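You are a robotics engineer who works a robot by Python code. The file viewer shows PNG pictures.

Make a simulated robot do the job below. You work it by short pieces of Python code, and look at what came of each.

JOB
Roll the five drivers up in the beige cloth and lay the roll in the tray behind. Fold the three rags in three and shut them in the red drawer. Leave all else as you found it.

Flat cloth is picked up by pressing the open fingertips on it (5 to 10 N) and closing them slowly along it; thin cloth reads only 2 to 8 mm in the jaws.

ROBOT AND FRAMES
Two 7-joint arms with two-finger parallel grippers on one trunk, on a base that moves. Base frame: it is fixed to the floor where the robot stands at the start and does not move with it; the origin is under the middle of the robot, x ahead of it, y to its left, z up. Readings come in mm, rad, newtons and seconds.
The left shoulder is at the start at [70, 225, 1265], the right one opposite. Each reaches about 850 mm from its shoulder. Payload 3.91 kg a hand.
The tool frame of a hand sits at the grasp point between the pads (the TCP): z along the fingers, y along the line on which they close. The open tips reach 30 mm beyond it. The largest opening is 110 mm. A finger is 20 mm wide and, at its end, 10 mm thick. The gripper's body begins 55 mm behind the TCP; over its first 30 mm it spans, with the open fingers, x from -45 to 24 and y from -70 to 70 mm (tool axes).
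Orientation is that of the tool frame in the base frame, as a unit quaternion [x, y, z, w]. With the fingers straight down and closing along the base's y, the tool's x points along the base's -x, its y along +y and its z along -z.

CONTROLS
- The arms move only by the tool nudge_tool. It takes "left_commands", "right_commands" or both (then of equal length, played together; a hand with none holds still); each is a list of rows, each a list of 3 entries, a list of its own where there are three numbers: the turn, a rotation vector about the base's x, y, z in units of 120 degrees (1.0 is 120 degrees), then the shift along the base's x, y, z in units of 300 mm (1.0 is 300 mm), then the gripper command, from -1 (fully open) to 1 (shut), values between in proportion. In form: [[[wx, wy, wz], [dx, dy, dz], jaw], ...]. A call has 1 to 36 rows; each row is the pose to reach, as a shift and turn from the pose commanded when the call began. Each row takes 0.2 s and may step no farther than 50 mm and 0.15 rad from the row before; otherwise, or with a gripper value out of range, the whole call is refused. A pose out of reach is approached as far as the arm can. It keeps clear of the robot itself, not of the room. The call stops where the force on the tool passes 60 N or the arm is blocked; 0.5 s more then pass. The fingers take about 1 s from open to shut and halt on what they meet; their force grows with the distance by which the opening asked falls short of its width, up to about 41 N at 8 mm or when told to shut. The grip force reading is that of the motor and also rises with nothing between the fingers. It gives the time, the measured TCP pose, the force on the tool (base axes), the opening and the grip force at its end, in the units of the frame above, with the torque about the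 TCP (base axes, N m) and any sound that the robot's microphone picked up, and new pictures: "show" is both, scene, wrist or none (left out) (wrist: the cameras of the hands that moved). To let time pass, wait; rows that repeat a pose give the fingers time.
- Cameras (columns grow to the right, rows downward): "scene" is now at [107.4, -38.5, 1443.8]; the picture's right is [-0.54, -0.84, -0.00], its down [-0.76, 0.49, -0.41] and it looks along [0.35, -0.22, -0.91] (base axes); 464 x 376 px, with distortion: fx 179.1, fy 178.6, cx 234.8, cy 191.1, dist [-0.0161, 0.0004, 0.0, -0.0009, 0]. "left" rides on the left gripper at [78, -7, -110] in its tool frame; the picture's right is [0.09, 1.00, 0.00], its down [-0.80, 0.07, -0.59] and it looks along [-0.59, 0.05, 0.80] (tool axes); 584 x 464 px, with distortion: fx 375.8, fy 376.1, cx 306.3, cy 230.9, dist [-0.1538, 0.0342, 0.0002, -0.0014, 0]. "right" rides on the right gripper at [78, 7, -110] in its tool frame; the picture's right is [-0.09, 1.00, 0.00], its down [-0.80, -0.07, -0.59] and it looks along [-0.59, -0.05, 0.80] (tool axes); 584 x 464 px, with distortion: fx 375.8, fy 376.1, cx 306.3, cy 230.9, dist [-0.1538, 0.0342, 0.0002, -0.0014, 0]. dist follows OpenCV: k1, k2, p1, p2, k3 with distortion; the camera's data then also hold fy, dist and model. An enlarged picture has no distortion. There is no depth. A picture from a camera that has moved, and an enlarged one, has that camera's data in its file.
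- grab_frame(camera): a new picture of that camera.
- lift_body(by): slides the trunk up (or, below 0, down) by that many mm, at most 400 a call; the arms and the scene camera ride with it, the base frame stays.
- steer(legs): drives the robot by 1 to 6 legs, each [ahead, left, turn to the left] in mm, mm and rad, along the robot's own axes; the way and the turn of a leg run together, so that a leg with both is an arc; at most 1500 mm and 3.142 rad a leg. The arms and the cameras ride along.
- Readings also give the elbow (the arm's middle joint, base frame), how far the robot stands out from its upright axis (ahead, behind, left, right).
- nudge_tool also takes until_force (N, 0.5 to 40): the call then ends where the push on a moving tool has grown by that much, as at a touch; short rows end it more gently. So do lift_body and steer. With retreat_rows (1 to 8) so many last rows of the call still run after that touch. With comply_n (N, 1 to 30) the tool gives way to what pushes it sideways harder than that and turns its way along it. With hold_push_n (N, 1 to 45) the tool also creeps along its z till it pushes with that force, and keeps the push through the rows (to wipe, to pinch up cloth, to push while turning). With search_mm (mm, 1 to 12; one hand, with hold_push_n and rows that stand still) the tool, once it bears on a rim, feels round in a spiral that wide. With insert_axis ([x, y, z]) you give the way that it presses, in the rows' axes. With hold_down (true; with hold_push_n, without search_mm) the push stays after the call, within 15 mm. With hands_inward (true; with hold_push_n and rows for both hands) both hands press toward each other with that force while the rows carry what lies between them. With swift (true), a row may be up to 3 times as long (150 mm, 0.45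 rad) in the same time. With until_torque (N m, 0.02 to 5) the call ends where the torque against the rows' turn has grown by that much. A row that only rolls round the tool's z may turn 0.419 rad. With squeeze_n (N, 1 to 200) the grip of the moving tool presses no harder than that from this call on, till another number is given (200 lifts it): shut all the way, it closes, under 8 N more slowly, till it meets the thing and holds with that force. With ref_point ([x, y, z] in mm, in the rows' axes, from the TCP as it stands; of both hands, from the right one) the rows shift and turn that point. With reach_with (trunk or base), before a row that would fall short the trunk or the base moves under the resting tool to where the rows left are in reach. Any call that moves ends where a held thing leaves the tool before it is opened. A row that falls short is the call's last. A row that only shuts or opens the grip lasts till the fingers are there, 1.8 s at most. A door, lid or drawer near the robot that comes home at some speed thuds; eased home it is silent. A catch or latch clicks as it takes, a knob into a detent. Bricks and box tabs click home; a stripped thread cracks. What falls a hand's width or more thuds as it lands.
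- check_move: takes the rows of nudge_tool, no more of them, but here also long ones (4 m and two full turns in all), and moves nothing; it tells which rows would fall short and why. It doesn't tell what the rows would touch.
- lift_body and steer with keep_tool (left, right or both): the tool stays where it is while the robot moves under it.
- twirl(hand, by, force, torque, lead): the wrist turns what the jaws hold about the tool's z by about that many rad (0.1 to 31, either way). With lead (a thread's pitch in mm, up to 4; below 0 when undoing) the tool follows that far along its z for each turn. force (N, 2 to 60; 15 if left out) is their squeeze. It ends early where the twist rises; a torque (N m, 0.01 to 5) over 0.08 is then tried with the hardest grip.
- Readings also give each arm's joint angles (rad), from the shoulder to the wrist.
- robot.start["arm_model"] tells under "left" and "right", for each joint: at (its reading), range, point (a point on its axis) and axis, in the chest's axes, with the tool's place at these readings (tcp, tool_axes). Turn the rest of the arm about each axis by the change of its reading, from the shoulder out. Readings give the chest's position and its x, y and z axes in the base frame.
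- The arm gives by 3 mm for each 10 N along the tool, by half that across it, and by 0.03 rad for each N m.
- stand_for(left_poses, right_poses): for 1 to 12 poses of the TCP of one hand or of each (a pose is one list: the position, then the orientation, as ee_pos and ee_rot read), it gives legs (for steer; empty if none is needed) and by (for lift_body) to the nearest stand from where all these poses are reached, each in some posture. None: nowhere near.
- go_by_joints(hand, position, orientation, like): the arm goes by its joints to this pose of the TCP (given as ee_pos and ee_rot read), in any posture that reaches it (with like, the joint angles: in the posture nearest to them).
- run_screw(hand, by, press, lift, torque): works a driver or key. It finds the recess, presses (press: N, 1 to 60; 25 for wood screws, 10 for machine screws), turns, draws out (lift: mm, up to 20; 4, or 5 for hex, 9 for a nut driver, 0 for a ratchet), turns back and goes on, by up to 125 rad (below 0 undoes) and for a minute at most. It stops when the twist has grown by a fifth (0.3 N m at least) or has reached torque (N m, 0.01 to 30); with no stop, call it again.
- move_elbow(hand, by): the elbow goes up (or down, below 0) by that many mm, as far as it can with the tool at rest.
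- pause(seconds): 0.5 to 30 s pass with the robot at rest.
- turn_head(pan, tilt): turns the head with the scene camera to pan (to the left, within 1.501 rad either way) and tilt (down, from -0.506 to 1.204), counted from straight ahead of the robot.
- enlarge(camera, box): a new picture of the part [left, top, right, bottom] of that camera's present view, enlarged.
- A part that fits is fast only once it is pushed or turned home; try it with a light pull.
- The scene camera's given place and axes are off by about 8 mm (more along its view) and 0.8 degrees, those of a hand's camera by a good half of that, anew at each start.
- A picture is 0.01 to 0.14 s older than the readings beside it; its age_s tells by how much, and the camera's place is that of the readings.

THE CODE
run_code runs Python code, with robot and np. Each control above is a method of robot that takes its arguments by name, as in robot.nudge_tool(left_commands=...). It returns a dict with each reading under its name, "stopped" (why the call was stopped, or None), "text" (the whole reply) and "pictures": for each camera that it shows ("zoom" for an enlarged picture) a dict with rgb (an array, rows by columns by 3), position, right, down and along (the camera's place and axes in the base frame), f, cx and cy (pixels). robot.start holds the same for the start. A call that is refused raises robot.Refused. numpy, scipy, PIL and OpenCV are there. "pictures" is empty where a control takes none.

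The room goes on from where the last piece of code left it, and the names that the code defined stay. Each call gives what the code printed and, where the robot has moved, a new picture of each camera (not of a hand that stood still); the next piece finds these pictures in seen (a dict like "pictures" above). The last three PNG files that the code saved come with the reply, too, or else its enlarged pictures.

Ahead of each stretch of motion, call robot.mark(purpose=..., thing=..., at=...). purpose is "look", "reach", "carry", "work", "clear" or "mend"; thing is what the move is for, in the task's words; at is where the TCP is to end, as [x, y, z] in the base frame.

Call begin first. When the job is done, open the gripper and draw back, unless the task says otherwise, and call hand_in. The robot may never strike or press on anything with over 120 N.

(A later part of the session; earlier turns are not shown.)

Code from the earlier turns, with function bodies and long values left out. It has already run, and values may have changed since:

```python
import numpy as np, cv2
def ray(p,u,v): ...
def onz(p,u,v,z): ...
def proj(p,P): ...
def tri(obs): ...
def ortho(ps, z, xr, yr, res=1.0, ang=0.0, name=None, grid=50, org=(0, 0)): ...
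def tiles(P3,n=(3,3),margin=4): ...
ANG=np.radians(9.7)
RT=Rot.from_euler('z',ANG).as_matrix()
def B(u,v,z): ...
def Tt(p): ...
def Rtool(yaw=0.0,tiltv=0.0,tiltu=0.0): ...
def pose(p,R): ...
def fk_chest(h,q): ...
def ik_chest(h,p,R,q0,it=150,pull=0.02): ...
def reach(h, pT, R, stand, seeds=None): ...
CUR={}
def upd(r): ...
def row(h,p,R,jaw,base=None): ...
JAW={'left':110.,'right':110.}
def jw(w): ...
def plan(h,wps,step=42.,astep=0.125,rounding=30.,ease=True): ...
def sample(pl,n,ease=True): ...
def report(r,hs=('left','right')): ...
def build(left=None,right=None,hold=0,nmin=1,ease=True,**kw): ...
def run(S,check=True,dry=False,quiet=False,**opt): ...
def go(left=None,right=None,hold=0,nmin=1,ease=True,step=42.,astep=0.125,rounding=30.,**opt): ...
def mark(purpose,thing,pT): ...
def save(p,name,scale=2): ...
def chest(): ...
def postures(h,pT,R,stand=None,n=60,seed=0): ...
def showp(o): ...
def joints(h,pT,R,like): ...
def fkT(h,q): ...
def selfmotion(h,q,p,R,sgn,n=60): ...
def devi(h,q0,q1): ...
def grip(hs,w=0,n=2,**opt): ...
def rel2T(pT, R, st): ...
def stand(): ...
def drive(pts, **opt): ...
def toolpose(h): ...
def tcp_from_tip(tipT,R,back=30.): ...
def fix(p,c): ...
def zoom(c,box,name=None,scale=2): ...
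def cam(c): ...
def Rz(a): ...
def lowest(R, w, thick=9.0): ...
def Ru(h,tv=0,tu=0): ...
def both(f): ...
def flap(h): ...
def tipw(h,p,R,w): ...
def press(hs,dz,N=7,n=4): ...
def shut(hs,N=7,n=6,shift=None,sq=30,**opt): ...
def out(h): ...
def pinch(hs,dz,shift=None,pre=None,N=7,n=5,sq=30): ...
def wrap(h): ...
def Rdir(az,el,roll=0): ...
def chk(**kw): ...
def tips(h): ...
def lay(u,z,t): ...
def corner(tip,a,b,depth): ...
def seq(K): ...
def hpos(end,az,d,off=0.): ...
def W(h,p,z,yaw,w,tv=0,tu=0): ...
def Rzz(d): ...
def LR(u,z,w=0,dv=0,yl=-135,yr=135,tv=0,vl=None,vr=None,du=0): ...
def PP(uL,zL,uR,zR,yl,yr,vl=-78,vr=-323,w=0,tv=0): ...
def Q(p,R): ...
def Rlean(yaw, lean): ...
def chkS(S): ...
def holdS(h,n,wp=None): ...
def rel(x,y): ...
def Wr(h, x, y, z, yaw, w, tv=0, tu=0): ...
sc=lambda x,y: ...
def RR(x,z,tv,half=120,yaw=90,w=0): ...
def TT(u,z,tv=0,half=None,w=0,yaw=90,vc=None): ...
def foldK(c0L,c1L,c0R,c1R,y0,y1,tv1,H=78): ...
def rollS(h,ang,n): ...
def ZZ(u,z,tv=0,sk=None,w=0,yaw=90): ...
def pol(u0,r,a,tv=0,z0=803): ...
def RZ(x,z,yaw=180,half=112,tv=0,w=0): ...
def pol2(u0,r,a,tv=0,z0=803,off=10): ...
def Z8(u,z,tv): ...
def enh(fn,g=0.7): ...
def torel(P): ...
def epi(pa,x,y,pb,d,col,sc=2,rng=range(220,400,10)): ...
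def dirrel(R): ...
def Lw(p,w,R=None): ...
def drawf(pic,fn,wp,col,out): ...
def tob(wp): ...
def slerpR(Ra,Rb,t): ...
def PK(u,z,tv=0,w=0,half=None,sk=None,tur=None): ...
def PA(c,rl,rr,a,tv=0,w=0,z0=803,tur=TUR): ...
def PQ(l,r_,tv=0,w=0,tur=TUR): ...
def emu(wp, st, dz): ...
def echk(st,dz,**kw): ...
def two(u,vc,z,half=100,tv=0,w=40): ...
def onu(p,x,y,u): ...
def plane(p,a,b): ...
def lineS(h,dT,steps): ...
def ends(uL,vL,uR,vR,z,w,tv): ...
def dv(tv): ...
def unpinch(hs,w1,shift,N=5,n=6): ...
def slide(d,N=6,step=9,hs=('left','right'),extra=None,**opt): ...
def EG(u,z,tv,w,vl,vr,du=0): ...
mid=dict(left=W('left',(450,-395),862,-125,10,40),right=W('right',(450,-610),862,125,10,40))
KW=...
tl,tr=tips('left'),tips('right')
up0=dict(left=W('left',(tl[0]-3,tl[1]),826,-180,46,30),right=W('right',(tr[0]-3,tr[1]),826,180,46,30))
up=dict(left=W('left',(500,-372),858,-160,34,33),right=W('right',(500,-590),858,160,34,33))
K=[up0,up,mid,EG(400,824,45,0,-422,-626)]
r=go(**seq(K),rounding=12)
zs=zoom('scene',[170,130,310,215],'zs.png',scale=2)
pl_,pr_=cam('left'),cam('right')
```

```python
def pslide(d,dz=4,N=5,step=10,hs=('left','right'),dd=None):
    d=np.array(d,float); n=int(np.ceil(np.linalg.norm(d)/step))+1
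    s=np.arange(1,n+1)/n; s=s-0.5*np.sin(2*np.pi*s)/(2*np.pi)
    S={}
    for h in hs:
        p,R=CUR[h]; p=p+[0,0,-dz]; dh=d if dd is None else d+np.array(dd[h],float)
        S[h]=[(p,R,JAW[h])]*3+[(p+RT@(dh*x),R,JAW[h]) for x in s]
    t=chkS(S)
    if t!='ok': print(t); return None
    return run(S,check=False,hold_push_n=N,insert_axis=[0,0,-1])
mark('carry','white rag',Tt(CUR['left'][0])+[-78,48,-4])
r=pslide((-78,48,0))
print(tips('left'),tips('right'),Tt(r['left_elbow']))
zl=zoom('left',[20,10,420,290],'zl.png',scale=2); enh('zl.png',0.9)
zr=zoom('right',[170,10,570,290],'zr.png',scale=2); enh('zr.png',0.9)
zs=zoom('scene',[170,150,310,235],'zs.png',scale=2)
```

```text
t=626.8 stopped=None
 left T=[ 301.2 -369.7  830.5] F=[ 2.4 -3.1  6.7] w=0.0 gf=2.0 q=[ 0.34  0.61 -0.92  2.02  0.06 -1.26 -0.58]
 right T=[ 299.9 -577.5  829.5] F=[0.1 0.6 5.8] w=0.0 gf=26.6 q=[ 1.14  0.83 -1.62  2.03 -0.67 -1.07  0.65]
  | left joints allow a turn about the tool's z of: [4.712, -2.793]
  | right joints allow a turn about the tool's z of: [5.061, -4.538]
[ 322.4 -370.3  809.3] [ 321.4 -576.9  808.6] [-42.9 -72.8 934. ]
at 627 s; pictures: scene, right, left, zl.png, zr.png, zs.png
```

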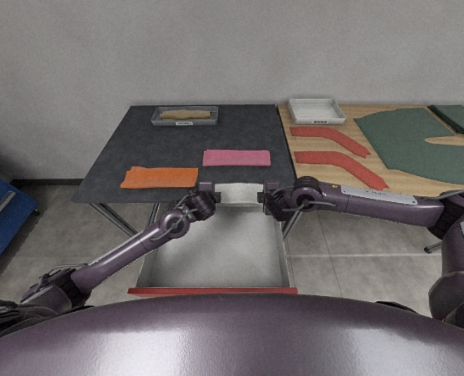

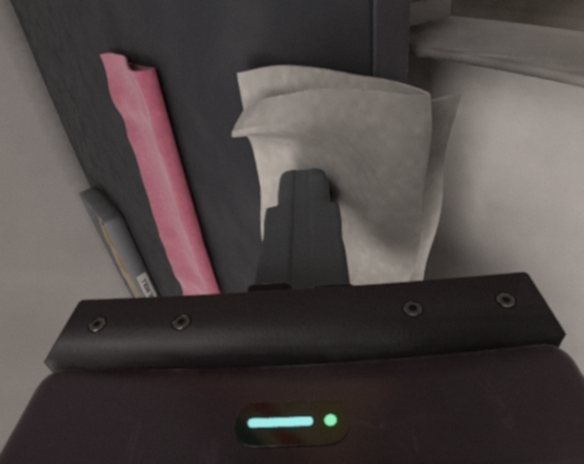

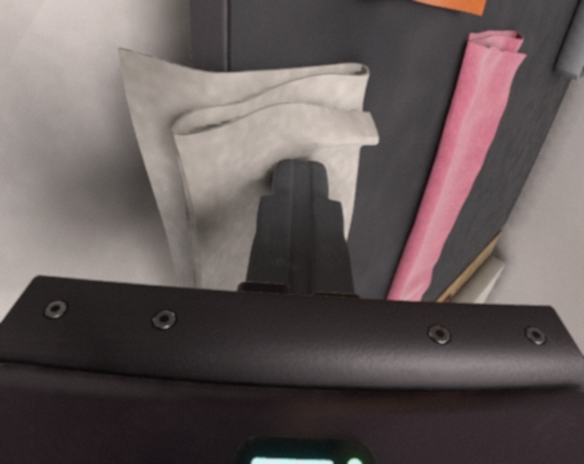

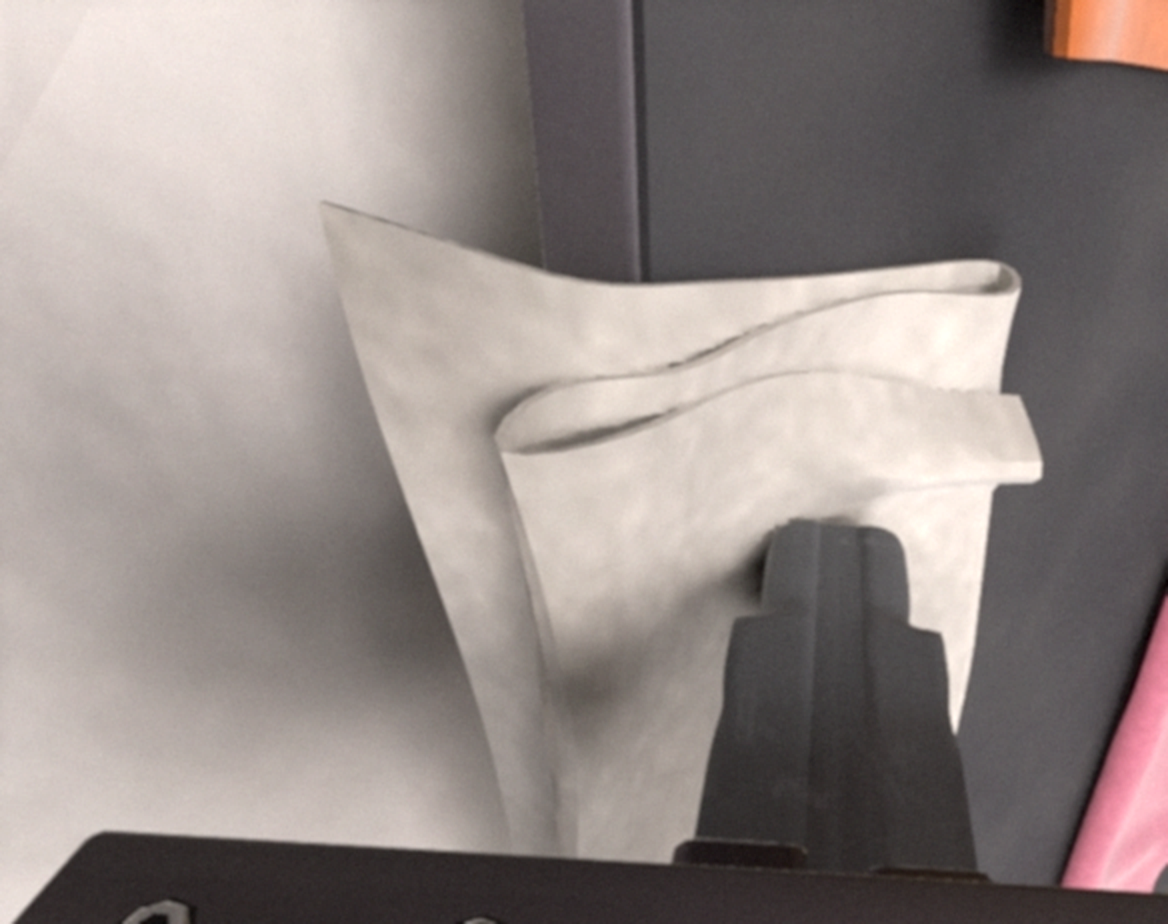

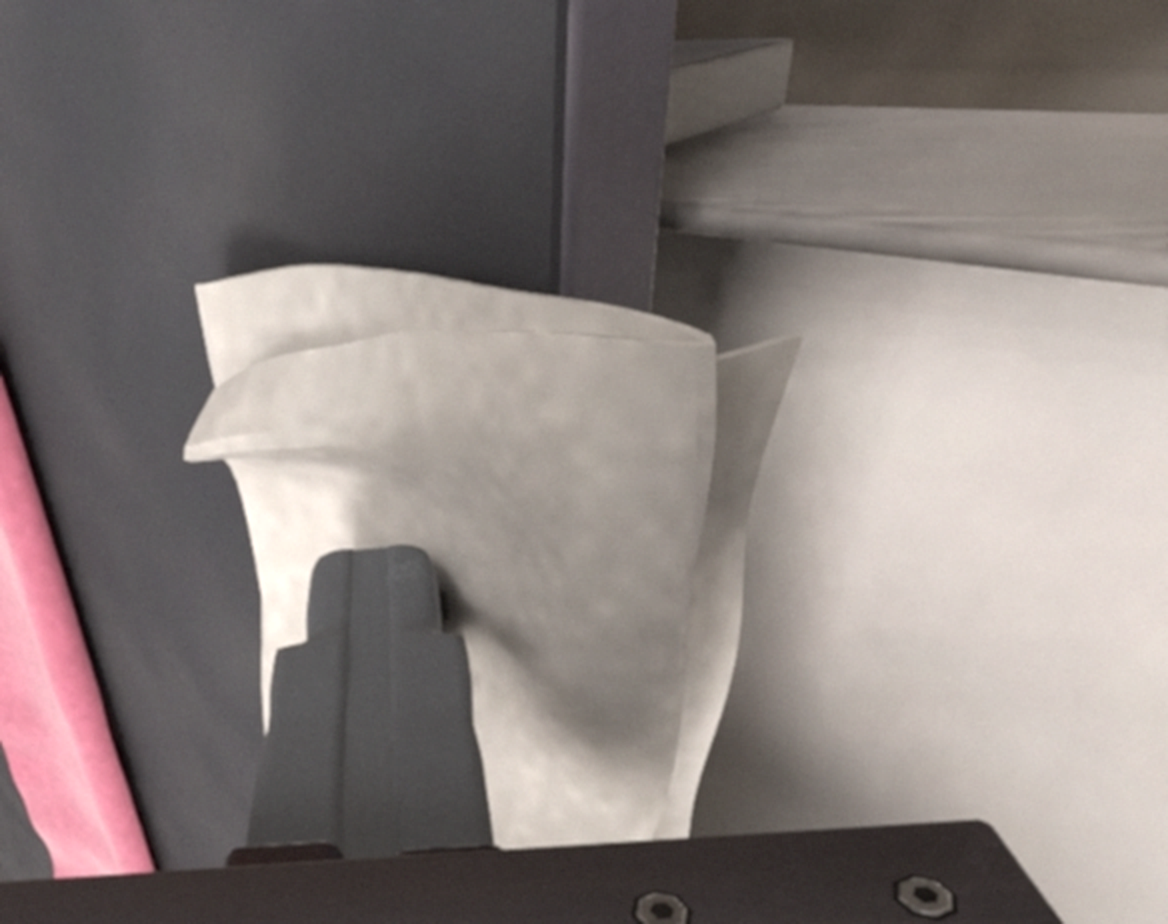

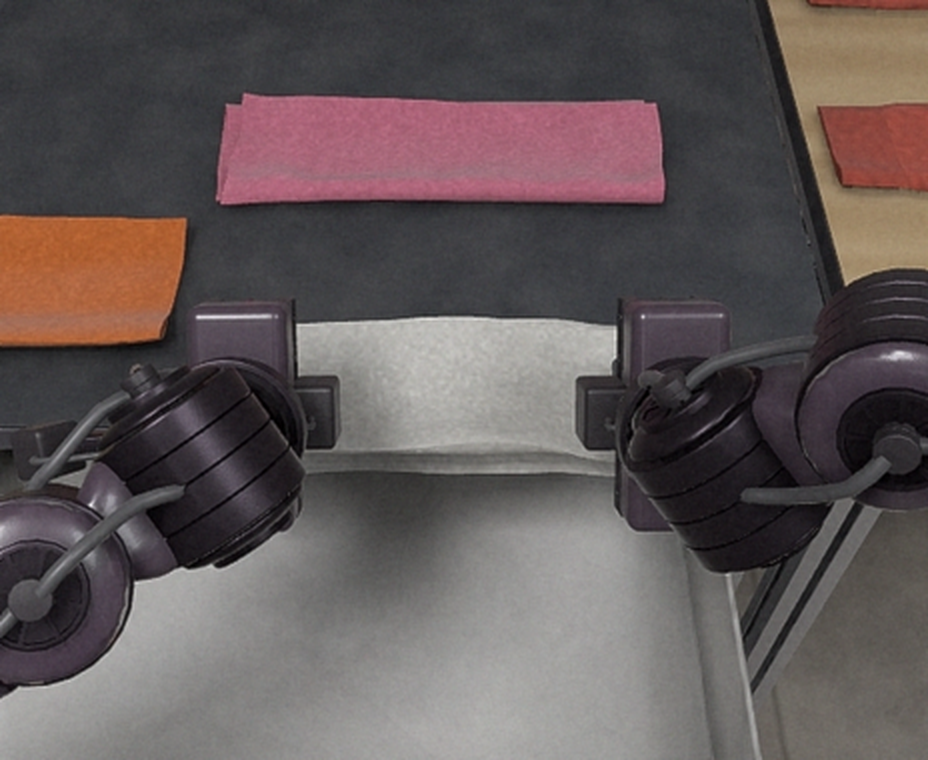

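```python
def onv(p,x,y,v):
    o,d=ray(p,x,y); oT=Tt(o); dT=Tt(o+d*100)-oT; return oT+dT*(v-oT[1])/dT[1]
print('L corner',onv(zl,321/2,201/2,-318),'L fold2',onv(zl,497/2,437/2,-336))
print('R corner',onv(zr,803/2,336/2,-620),'R fold2',onv(zr,714/2,340/2,-626))
print('table edge L',Tt(onz(zl,642/2,100/2,800)),'R',Tt(onz(zr,562/2,100/2,800)))
VL,VR=-366,-582
K=[EG(320,824,46,0,-370,-577),EG(285,838,55,24,-369,-579),EG(238,822,68,58,VL,VR),EG(240,810,72,62,VL,VR)]
print(chk(**seq(K+[EG(292,799,72,62,VL,VR)])))
```

```text
L corner [ 265.8 -318.   777.5] L fold2 [ 268.2 -336.   807.6]
R corner [ 272.3 -620.   779.1] R fold2 [ 271.4 -626.   802. ]
table edge L [ 294.2 -305.3  800. ] R [ 293.2 -647.   800. ]
ok n=7
at 627 s; pictures: scene
```

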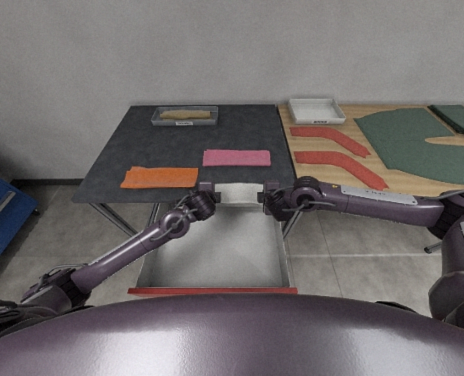

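```python
K=[EG(320,826,46,0,-370,-577),EG(288,840,55,24,-369,-579),EG(240,826,68,60,VL,VR),EG(240,813,72,66,VL,VR)]
mark('reach','white rag',EG(294,797,72,66,VL,VR)['left'][0])
r=go(**seq(K),rounding=12,step=30,quiet=True); upd(r); print(tips('left'),tips('right'),r['left_gripper_width'],r['right_gripper_width'])
r=go(**seq([EG(270,803,72,66,VL,VR),EG(293,797,72,66,VL,VR)]),step=18)
print(Tt(r['left_elbow']),Tt(r['right_elbow']))
zl=zoom('left',[100,10,500,290],'zl.png',scale=2); enh('zl.png',0.9)
zr=zoom('right',[100,10,500,290],'zr.png',scale=2); enh('zr.png',0.9)
```

```text
[ 239.2 -365.1  809. ] [ 240.  -582.2  809.6] 66.4 66.0
t=632.7 stopped=None
 left T=[ 264.7 -366.3  806.7] F=[-0.3 -0.8 -0.7] w=66.4 gf=0.0 q=[ 0.    0.47 -1.05  1.92  1.02 -0.47 -1.38]
 right T=[ 263.8 -581.7  807. ] F=[-0.6  0.8  0.1] w=66.0 gf=0.1 q=[ 1.61  0.25 -2.56  2.   -0.68 -1.57  1.62]
  | left joints allow a turn about the tool's z of: [1.745, -3.84]
  | right joints allow a turn about the tool's z of: [1.396, -5.236]
[-128.7 -111.9  894. ] [ 155.7 -744.9 1165. ]
at 633 s; pictures: scene, right, left, zl.png, zr.png
```

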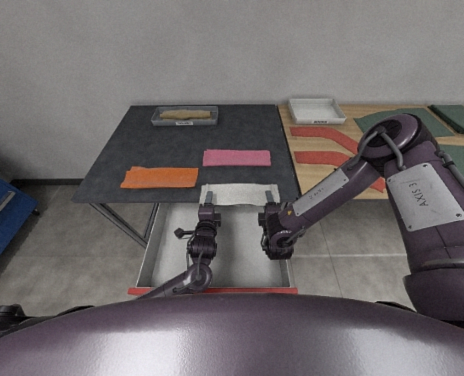

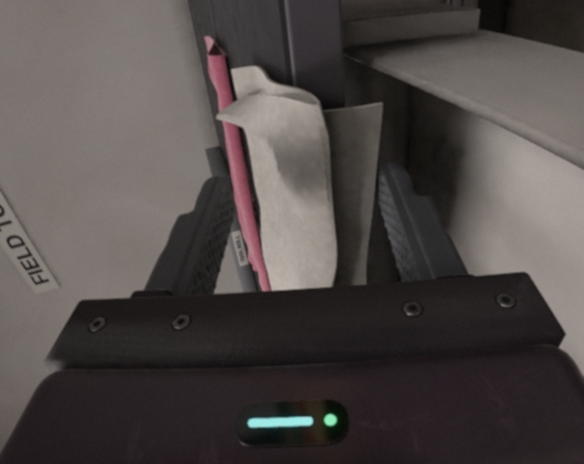

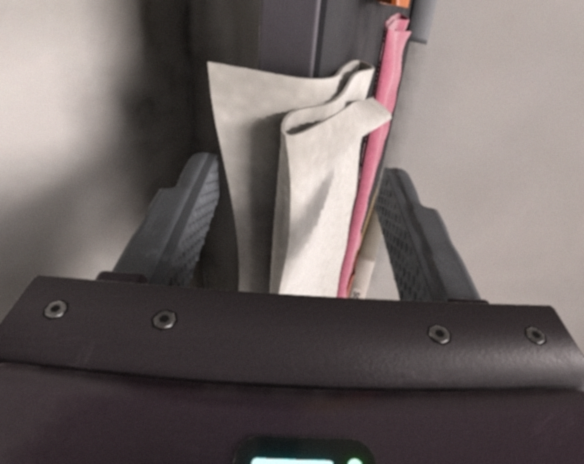

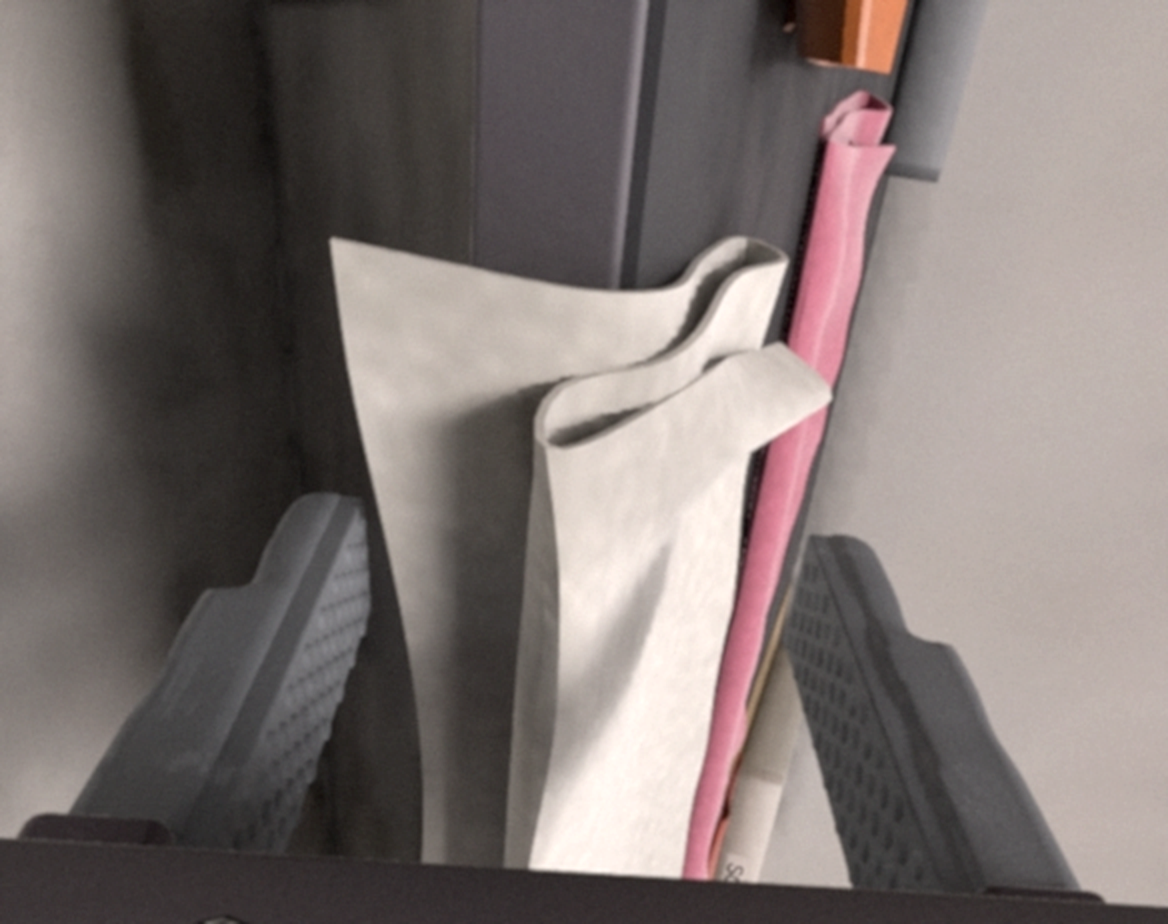

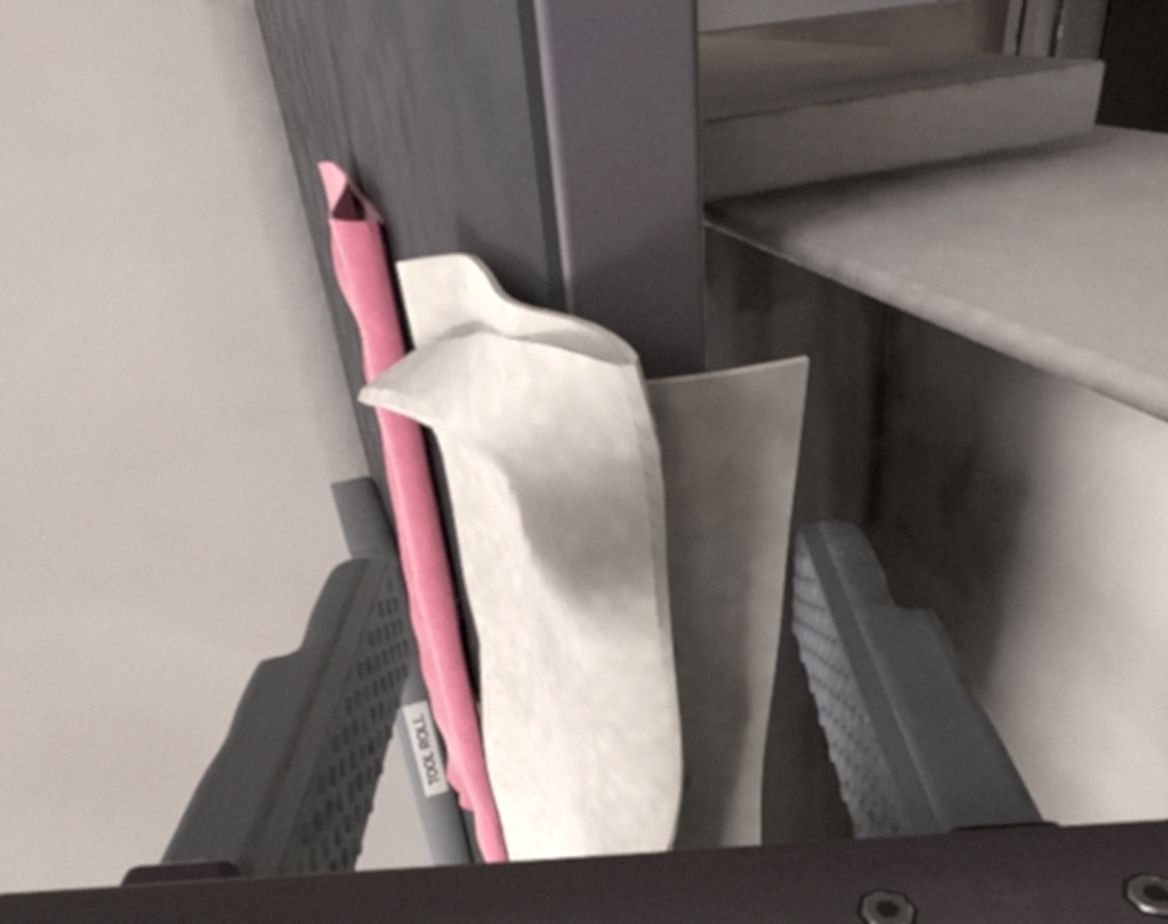

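```python
print('L corner',onv(zl,331/2,239/2,-318),'L fold2',onv(zl,535/2,425/2,-336))
print('R corner',onv(zr,807/2,357/2,-620),'R fold2',onv(zr,637/2,360/2,-626))
# lower edge: plane through edge pixels, cut with ray plane of scene
zs=zoom('scene',[185,175,295,225],'zs.png',scale=2)
for p,pts,v in[(zl,[(365,470),(385,560),(405,650)],VL),(zr,[(795,470),(785,560),(775,660)],VR)]:
    print([np.round(onv(p,x/2,y/2,v)) for x,y in pts])
```

```text
L corner [ 268.3 -318.   770.3] L fold2 [ 270.3 -336.   796.4]
R corner [ 276.  -620.   769.9] R fold2 [ 269.7 -626.   795.3]
[array([ 307., -366.,  751.]), array([ 279., -366.,  770.]), array([ 258., -366.,  784.])]
[array([ 322., -582.,  747.]), array([ 290., -582.,  765.]), array([ 265., -582.,  779.])]
at 633 s; pictures: zs.png
```

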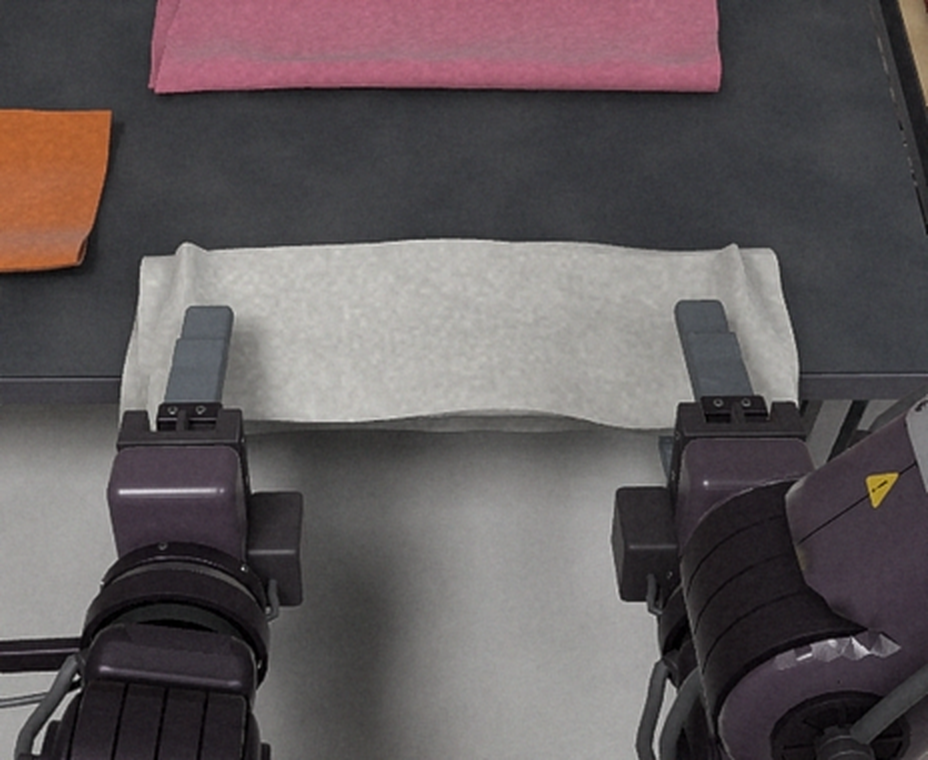

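```python
def rowsK(K): return {h:[(B(*k[h][0]),k[h][1],k[h][2]) for k in K] for h in('left','right')}
st=[(293,797,60),(292,797.5,54),(290,798,48),(288,798.5,42),(285,799,36),(284,800,29),(284,800.5,22),(287,801,16),(289,801.5,10),(289.5,802,4),(289.5,802,0),(289.5,802,0)]
S=rowsK([EG(u,z,72,w,VL,VR) for u,z,w in st])
mark('work','white rag',Tt(S['left'][-1][0]))
r=run(S,squeeze_n=30)
zl=zoom('left',[130,10,470,290],'zl.png',scale=2); enh('zl.png',0.9)
zr=zoom('right',[130,10,470,290],'zr.png',scale=2); enh('zr.png',0.9)
zs=zoom('scene',[185,175,295,225],'zs.png',scale=2)
```

```text
t=642.5 stopped=None
 left T=[ 261.6 -365.9  812.8] F=[-1.4 -0.8  3.9] w=4.0 gf=21.9 q=[-0.01  0.48 -1.05  1.94  1.02 -0.47 -1.4 ]
 right T=[ 260.3 -581.6  812.2] F=[-0.6  1.7  1.4] w=3.6 gf=26.1 q=[ 1.61  0.27 -2.54  2.02 -0.68 -1.58  1.6 ]
  | left joints allow a turn about the tool's z of: [1.745, -3.84]
  | right joints allow a turn about the tool's z of: [1.396, -1.745]
at 643 s; pictures: scene, right, left, zl.png, zr.png, zs.png
```

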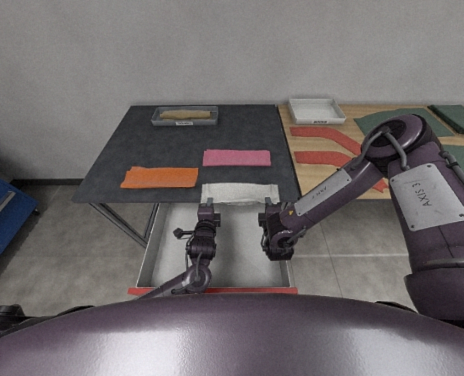

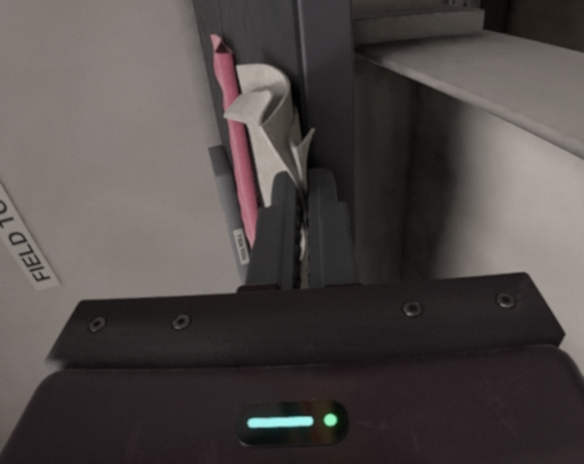

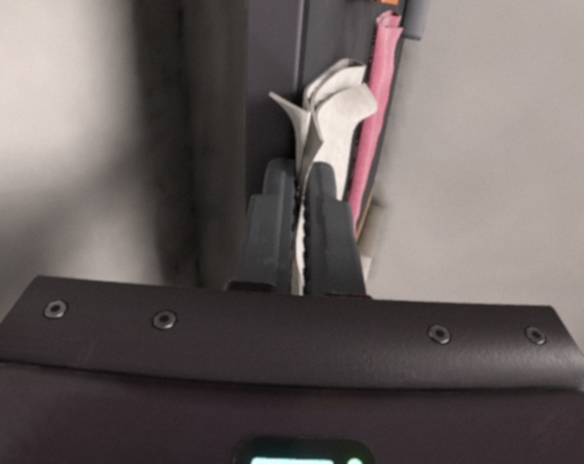

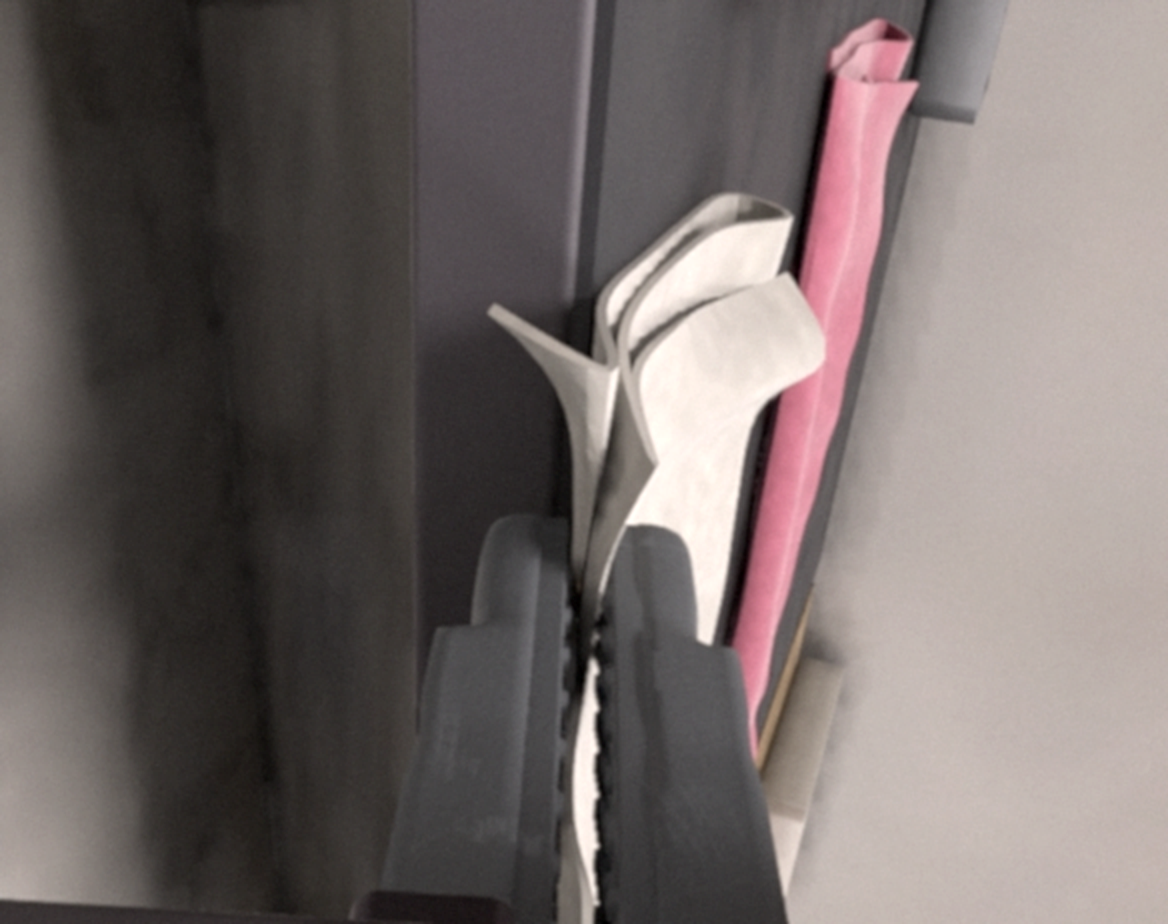

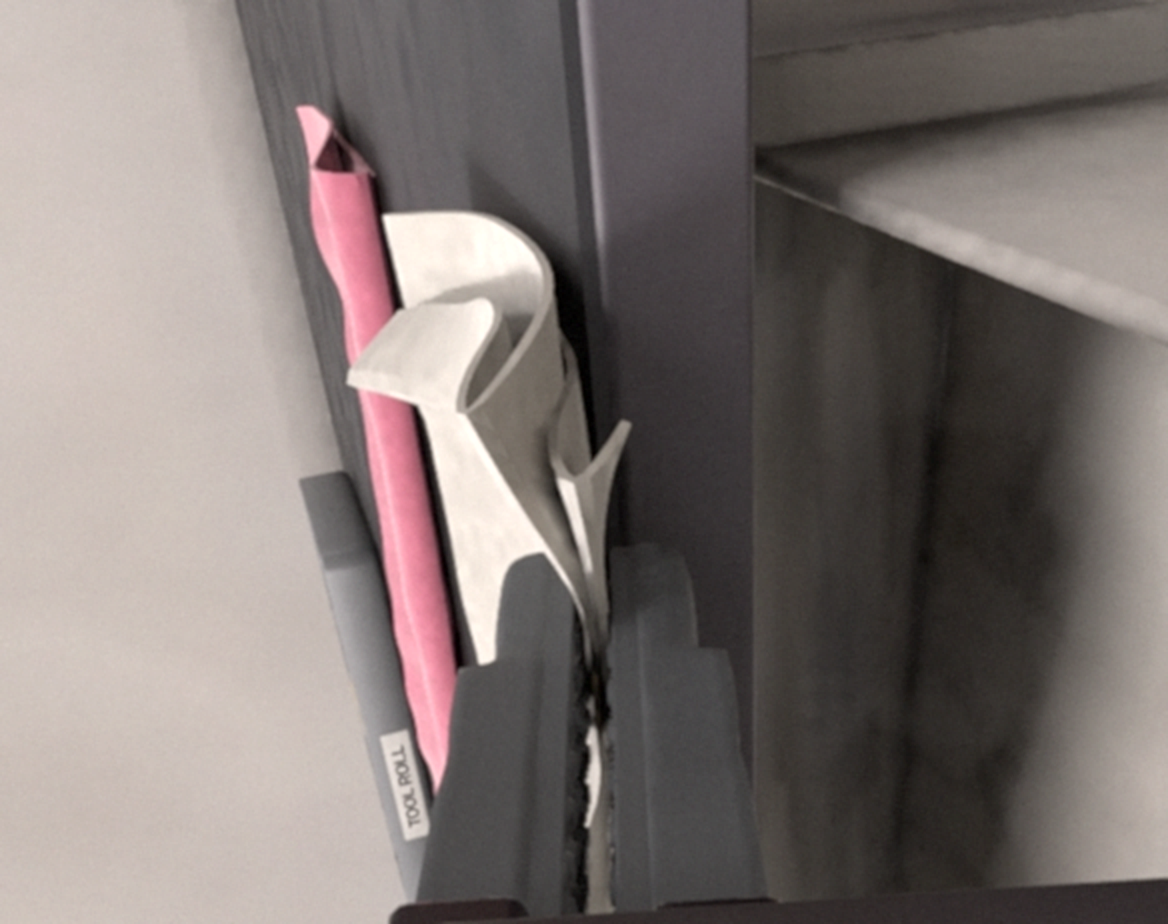

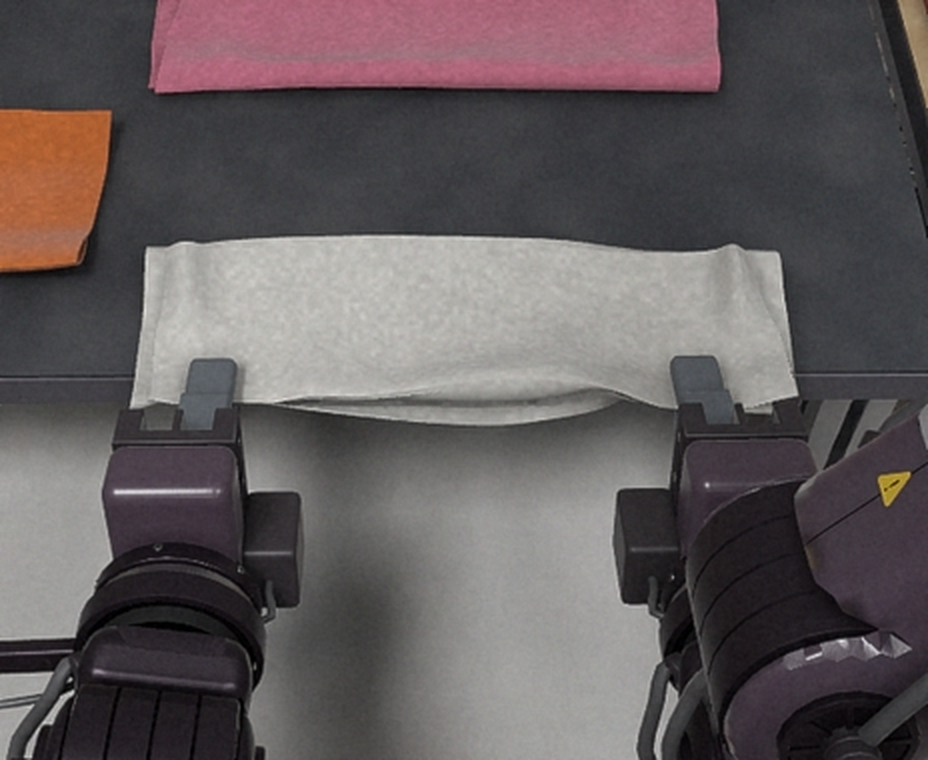

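```python
zs2=zoom('scene',[110,160,350,310],'zs.png',scale=2)
n1,c1=plane(zr,(760/2,178/2),(1160/2,332/2)); n2,c2=plane(zs2,(693/2,578/2),(642/2,255/2))
nu=RT@np.array([1.,0,0])
for u in(250,300,380): print('wall top',Tt(np.linalg.solve(np.array([n1,n2,nu]),[c1,c2,nu@B(u,0,0)])))
for v in(-621,-624,-627): print(v,onv(zs2,665/2,578/2,v),onv(zs2,622/2,262/2,v),onv(pl_ if False else zr,940/2,420/2,v))
VL2,VR2=-283,-502
K=[EG(280,845,64,0,VL,VR-1),EG(250,885,52,0,VL+20,VR+18),EG(252,840,44,0,VL2-10,VR2-10),EG(262,765,40,0,VL2,VR2),EG(240,728,40,0,VL2,VR2),EG(190,700,42,0,VL2,VR2)]
print(chk(**seq(K),step=25))
```

```text
wall top [ 250.  -624.1  755.6]
wall top [ 300.  -624.1  755.6]
wall top [ 380.  -624.   755.5]
-621 [   9.5 -621.   676.7] [ 336.9 -621.   676.8] [ 244.6 -621.   780.4]
-624 [  11.1 -624.   664.1] [ 344.5 -624.   664.2] [ 238.2 -624.   784.6]
-627 [  12.7 -627.   651.5] [ 352.1 -627.   651.6] [ 231.7 -627.   788.8]
ok n=15
at 643 s; pictures: scene, zs.png
```

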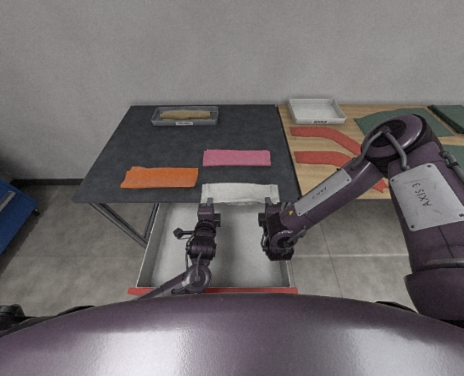

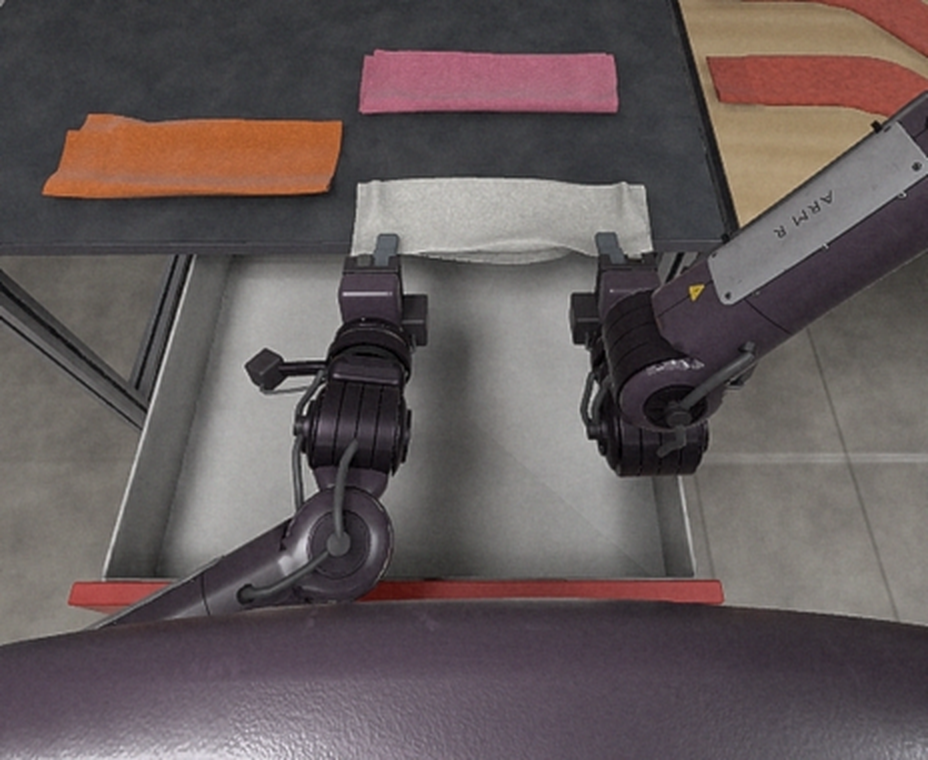

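```python
mark('carry','white rag',K[-1]['left'][0])
r=go(**seq(K[:4]),step=22,astep=0.07,hold=1)
print(Tt(r['left_elbow']),Tt(r['right_elbow']))
zs=zoom('scene',[140,180,310,300],'zs.png',scale=2)
```

```text
t=645.9 stopped=None
 left T=[ 242.3 -283.3  787.6] F=[0.4 0.1 0. ] w=3.6 gf=24.1 q=[-0.37  0.05 -0.26  2.15  0.41 -1.05 -1.76]
 right T=[ 242.1 -501.5  788.5] F=[-0.6  0.9 -0.6] w=3.6 gf=25.0 q=[ 0.7   0.58 -1.28  1.97 -0.78 -1.34  0.52]
  | left joints allow a turn about the tool's z of: [4.189, -0.349]
  | right joints allow a turn about the tool's z of: [5.061, -5.061]
[-229.  -223.6  883. ] [  33.4 -831.5  973. ]
at 646 s; pictures: scene, right, left, zs.png
```

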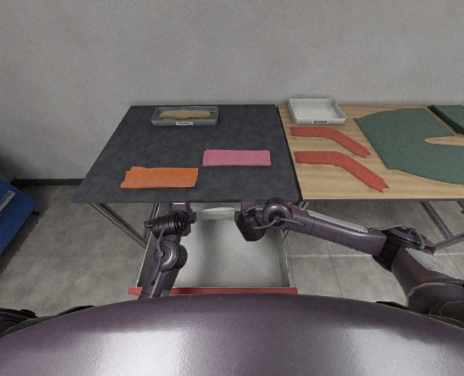

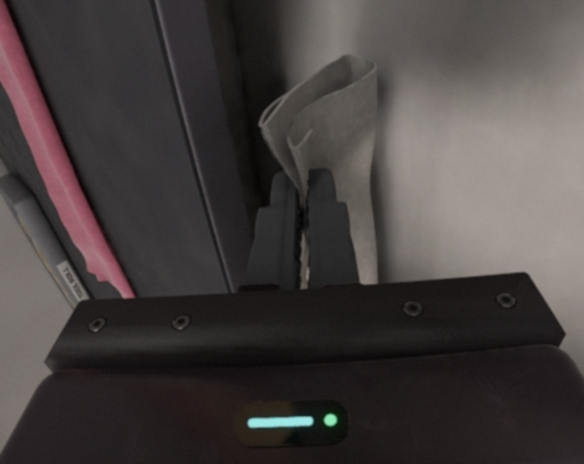

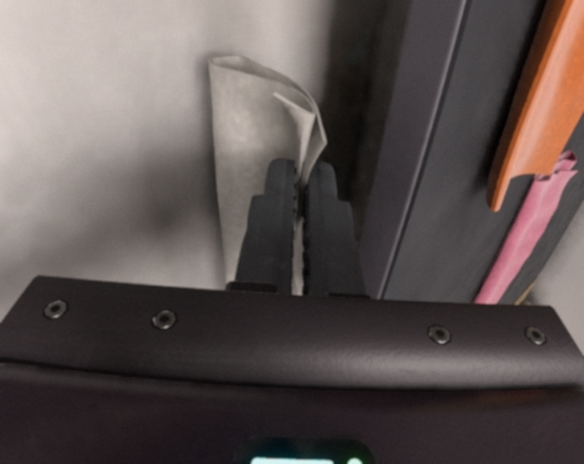

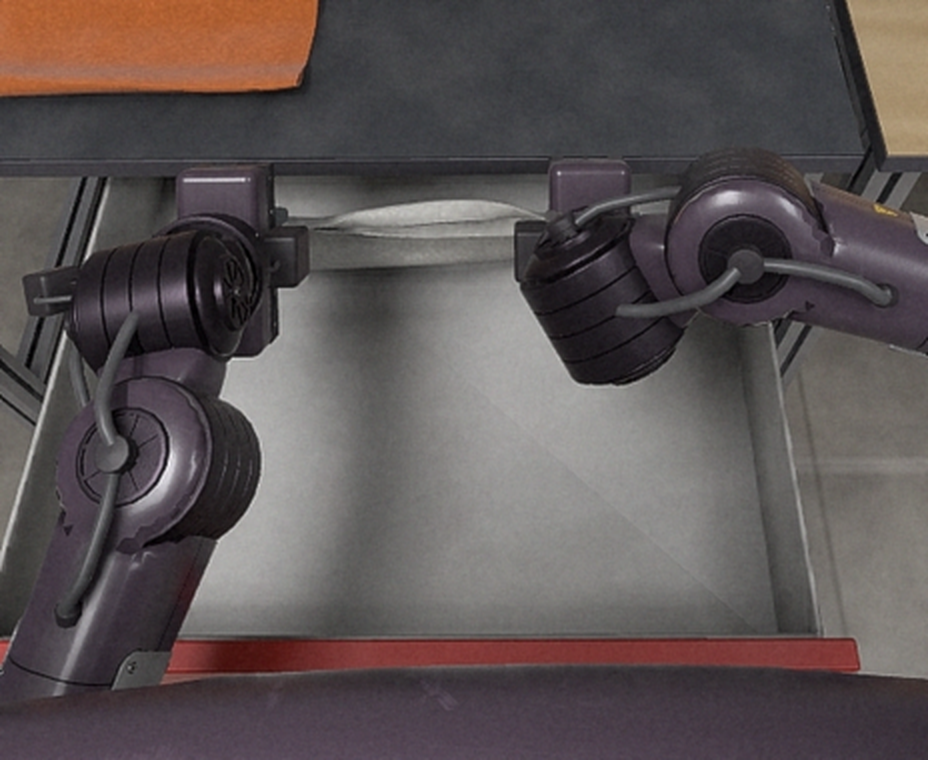

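```python
pl_,pr_=cam('left'),cam('right')
print('fold1 L',onv(pl_,210,62,-240),'R',onv(pr_,375,66,-545))
K=[EG(250,746,40,0,VL2,VR2),EG(215,712,40,0,VL2,VR2),EG(186,693,42,0,VL2,VR2)]
print(chk(**seq(K),step=14))
mark('carry','white rag',K[-1]['left'][0])
r=go(**seq(K),step=14,astep=0.07,hold=1)
print(Tt(r['left_elbow']),Tt(r['right_elbow']))
zs=zoom('scene',[140,180,310,300],'zs.png',scale=2)
zl=zoom('left',[130,10,470,290],'zl.png',scale=2); enh('zl.png',0.9)
zr=zoom('right',[130,10,470,290],'zr.png',scale=2); enh('zr.png',0.9)
```

```text
fold1 L [ 237.5 -240.   734.2] R [ 253.6 -545.   722.5]
ok n=9
t=648.6 stopped=None
 left T=[ 166.2 -283.6  715.7] F=[ 0.7  0.3 -1. ] w=3.6 gf=24.1 q=[-0.67  0.05 -0.23  2.12  0.28 -0.7  -1.66]
 right T=[ 166.  -501.2  715.9] F=[-0.4  0.4 -0.1] w=3.6 gf=25.4 q=[ 1.02  0.52 -2.    1.97 -0.33 -1.37  0.7 ]
  | left joints allow a turn about the tool's z of: [3.316, -0.349]
  | right joints allow a turn about the tool's z of: [4.887, -5.236]
[-308.7 -221.2  922. ] [  86.9 -815.3 1021. ]
at 649 s; pictures: scene, right, left, zs.png, zl.png, zr.png
```

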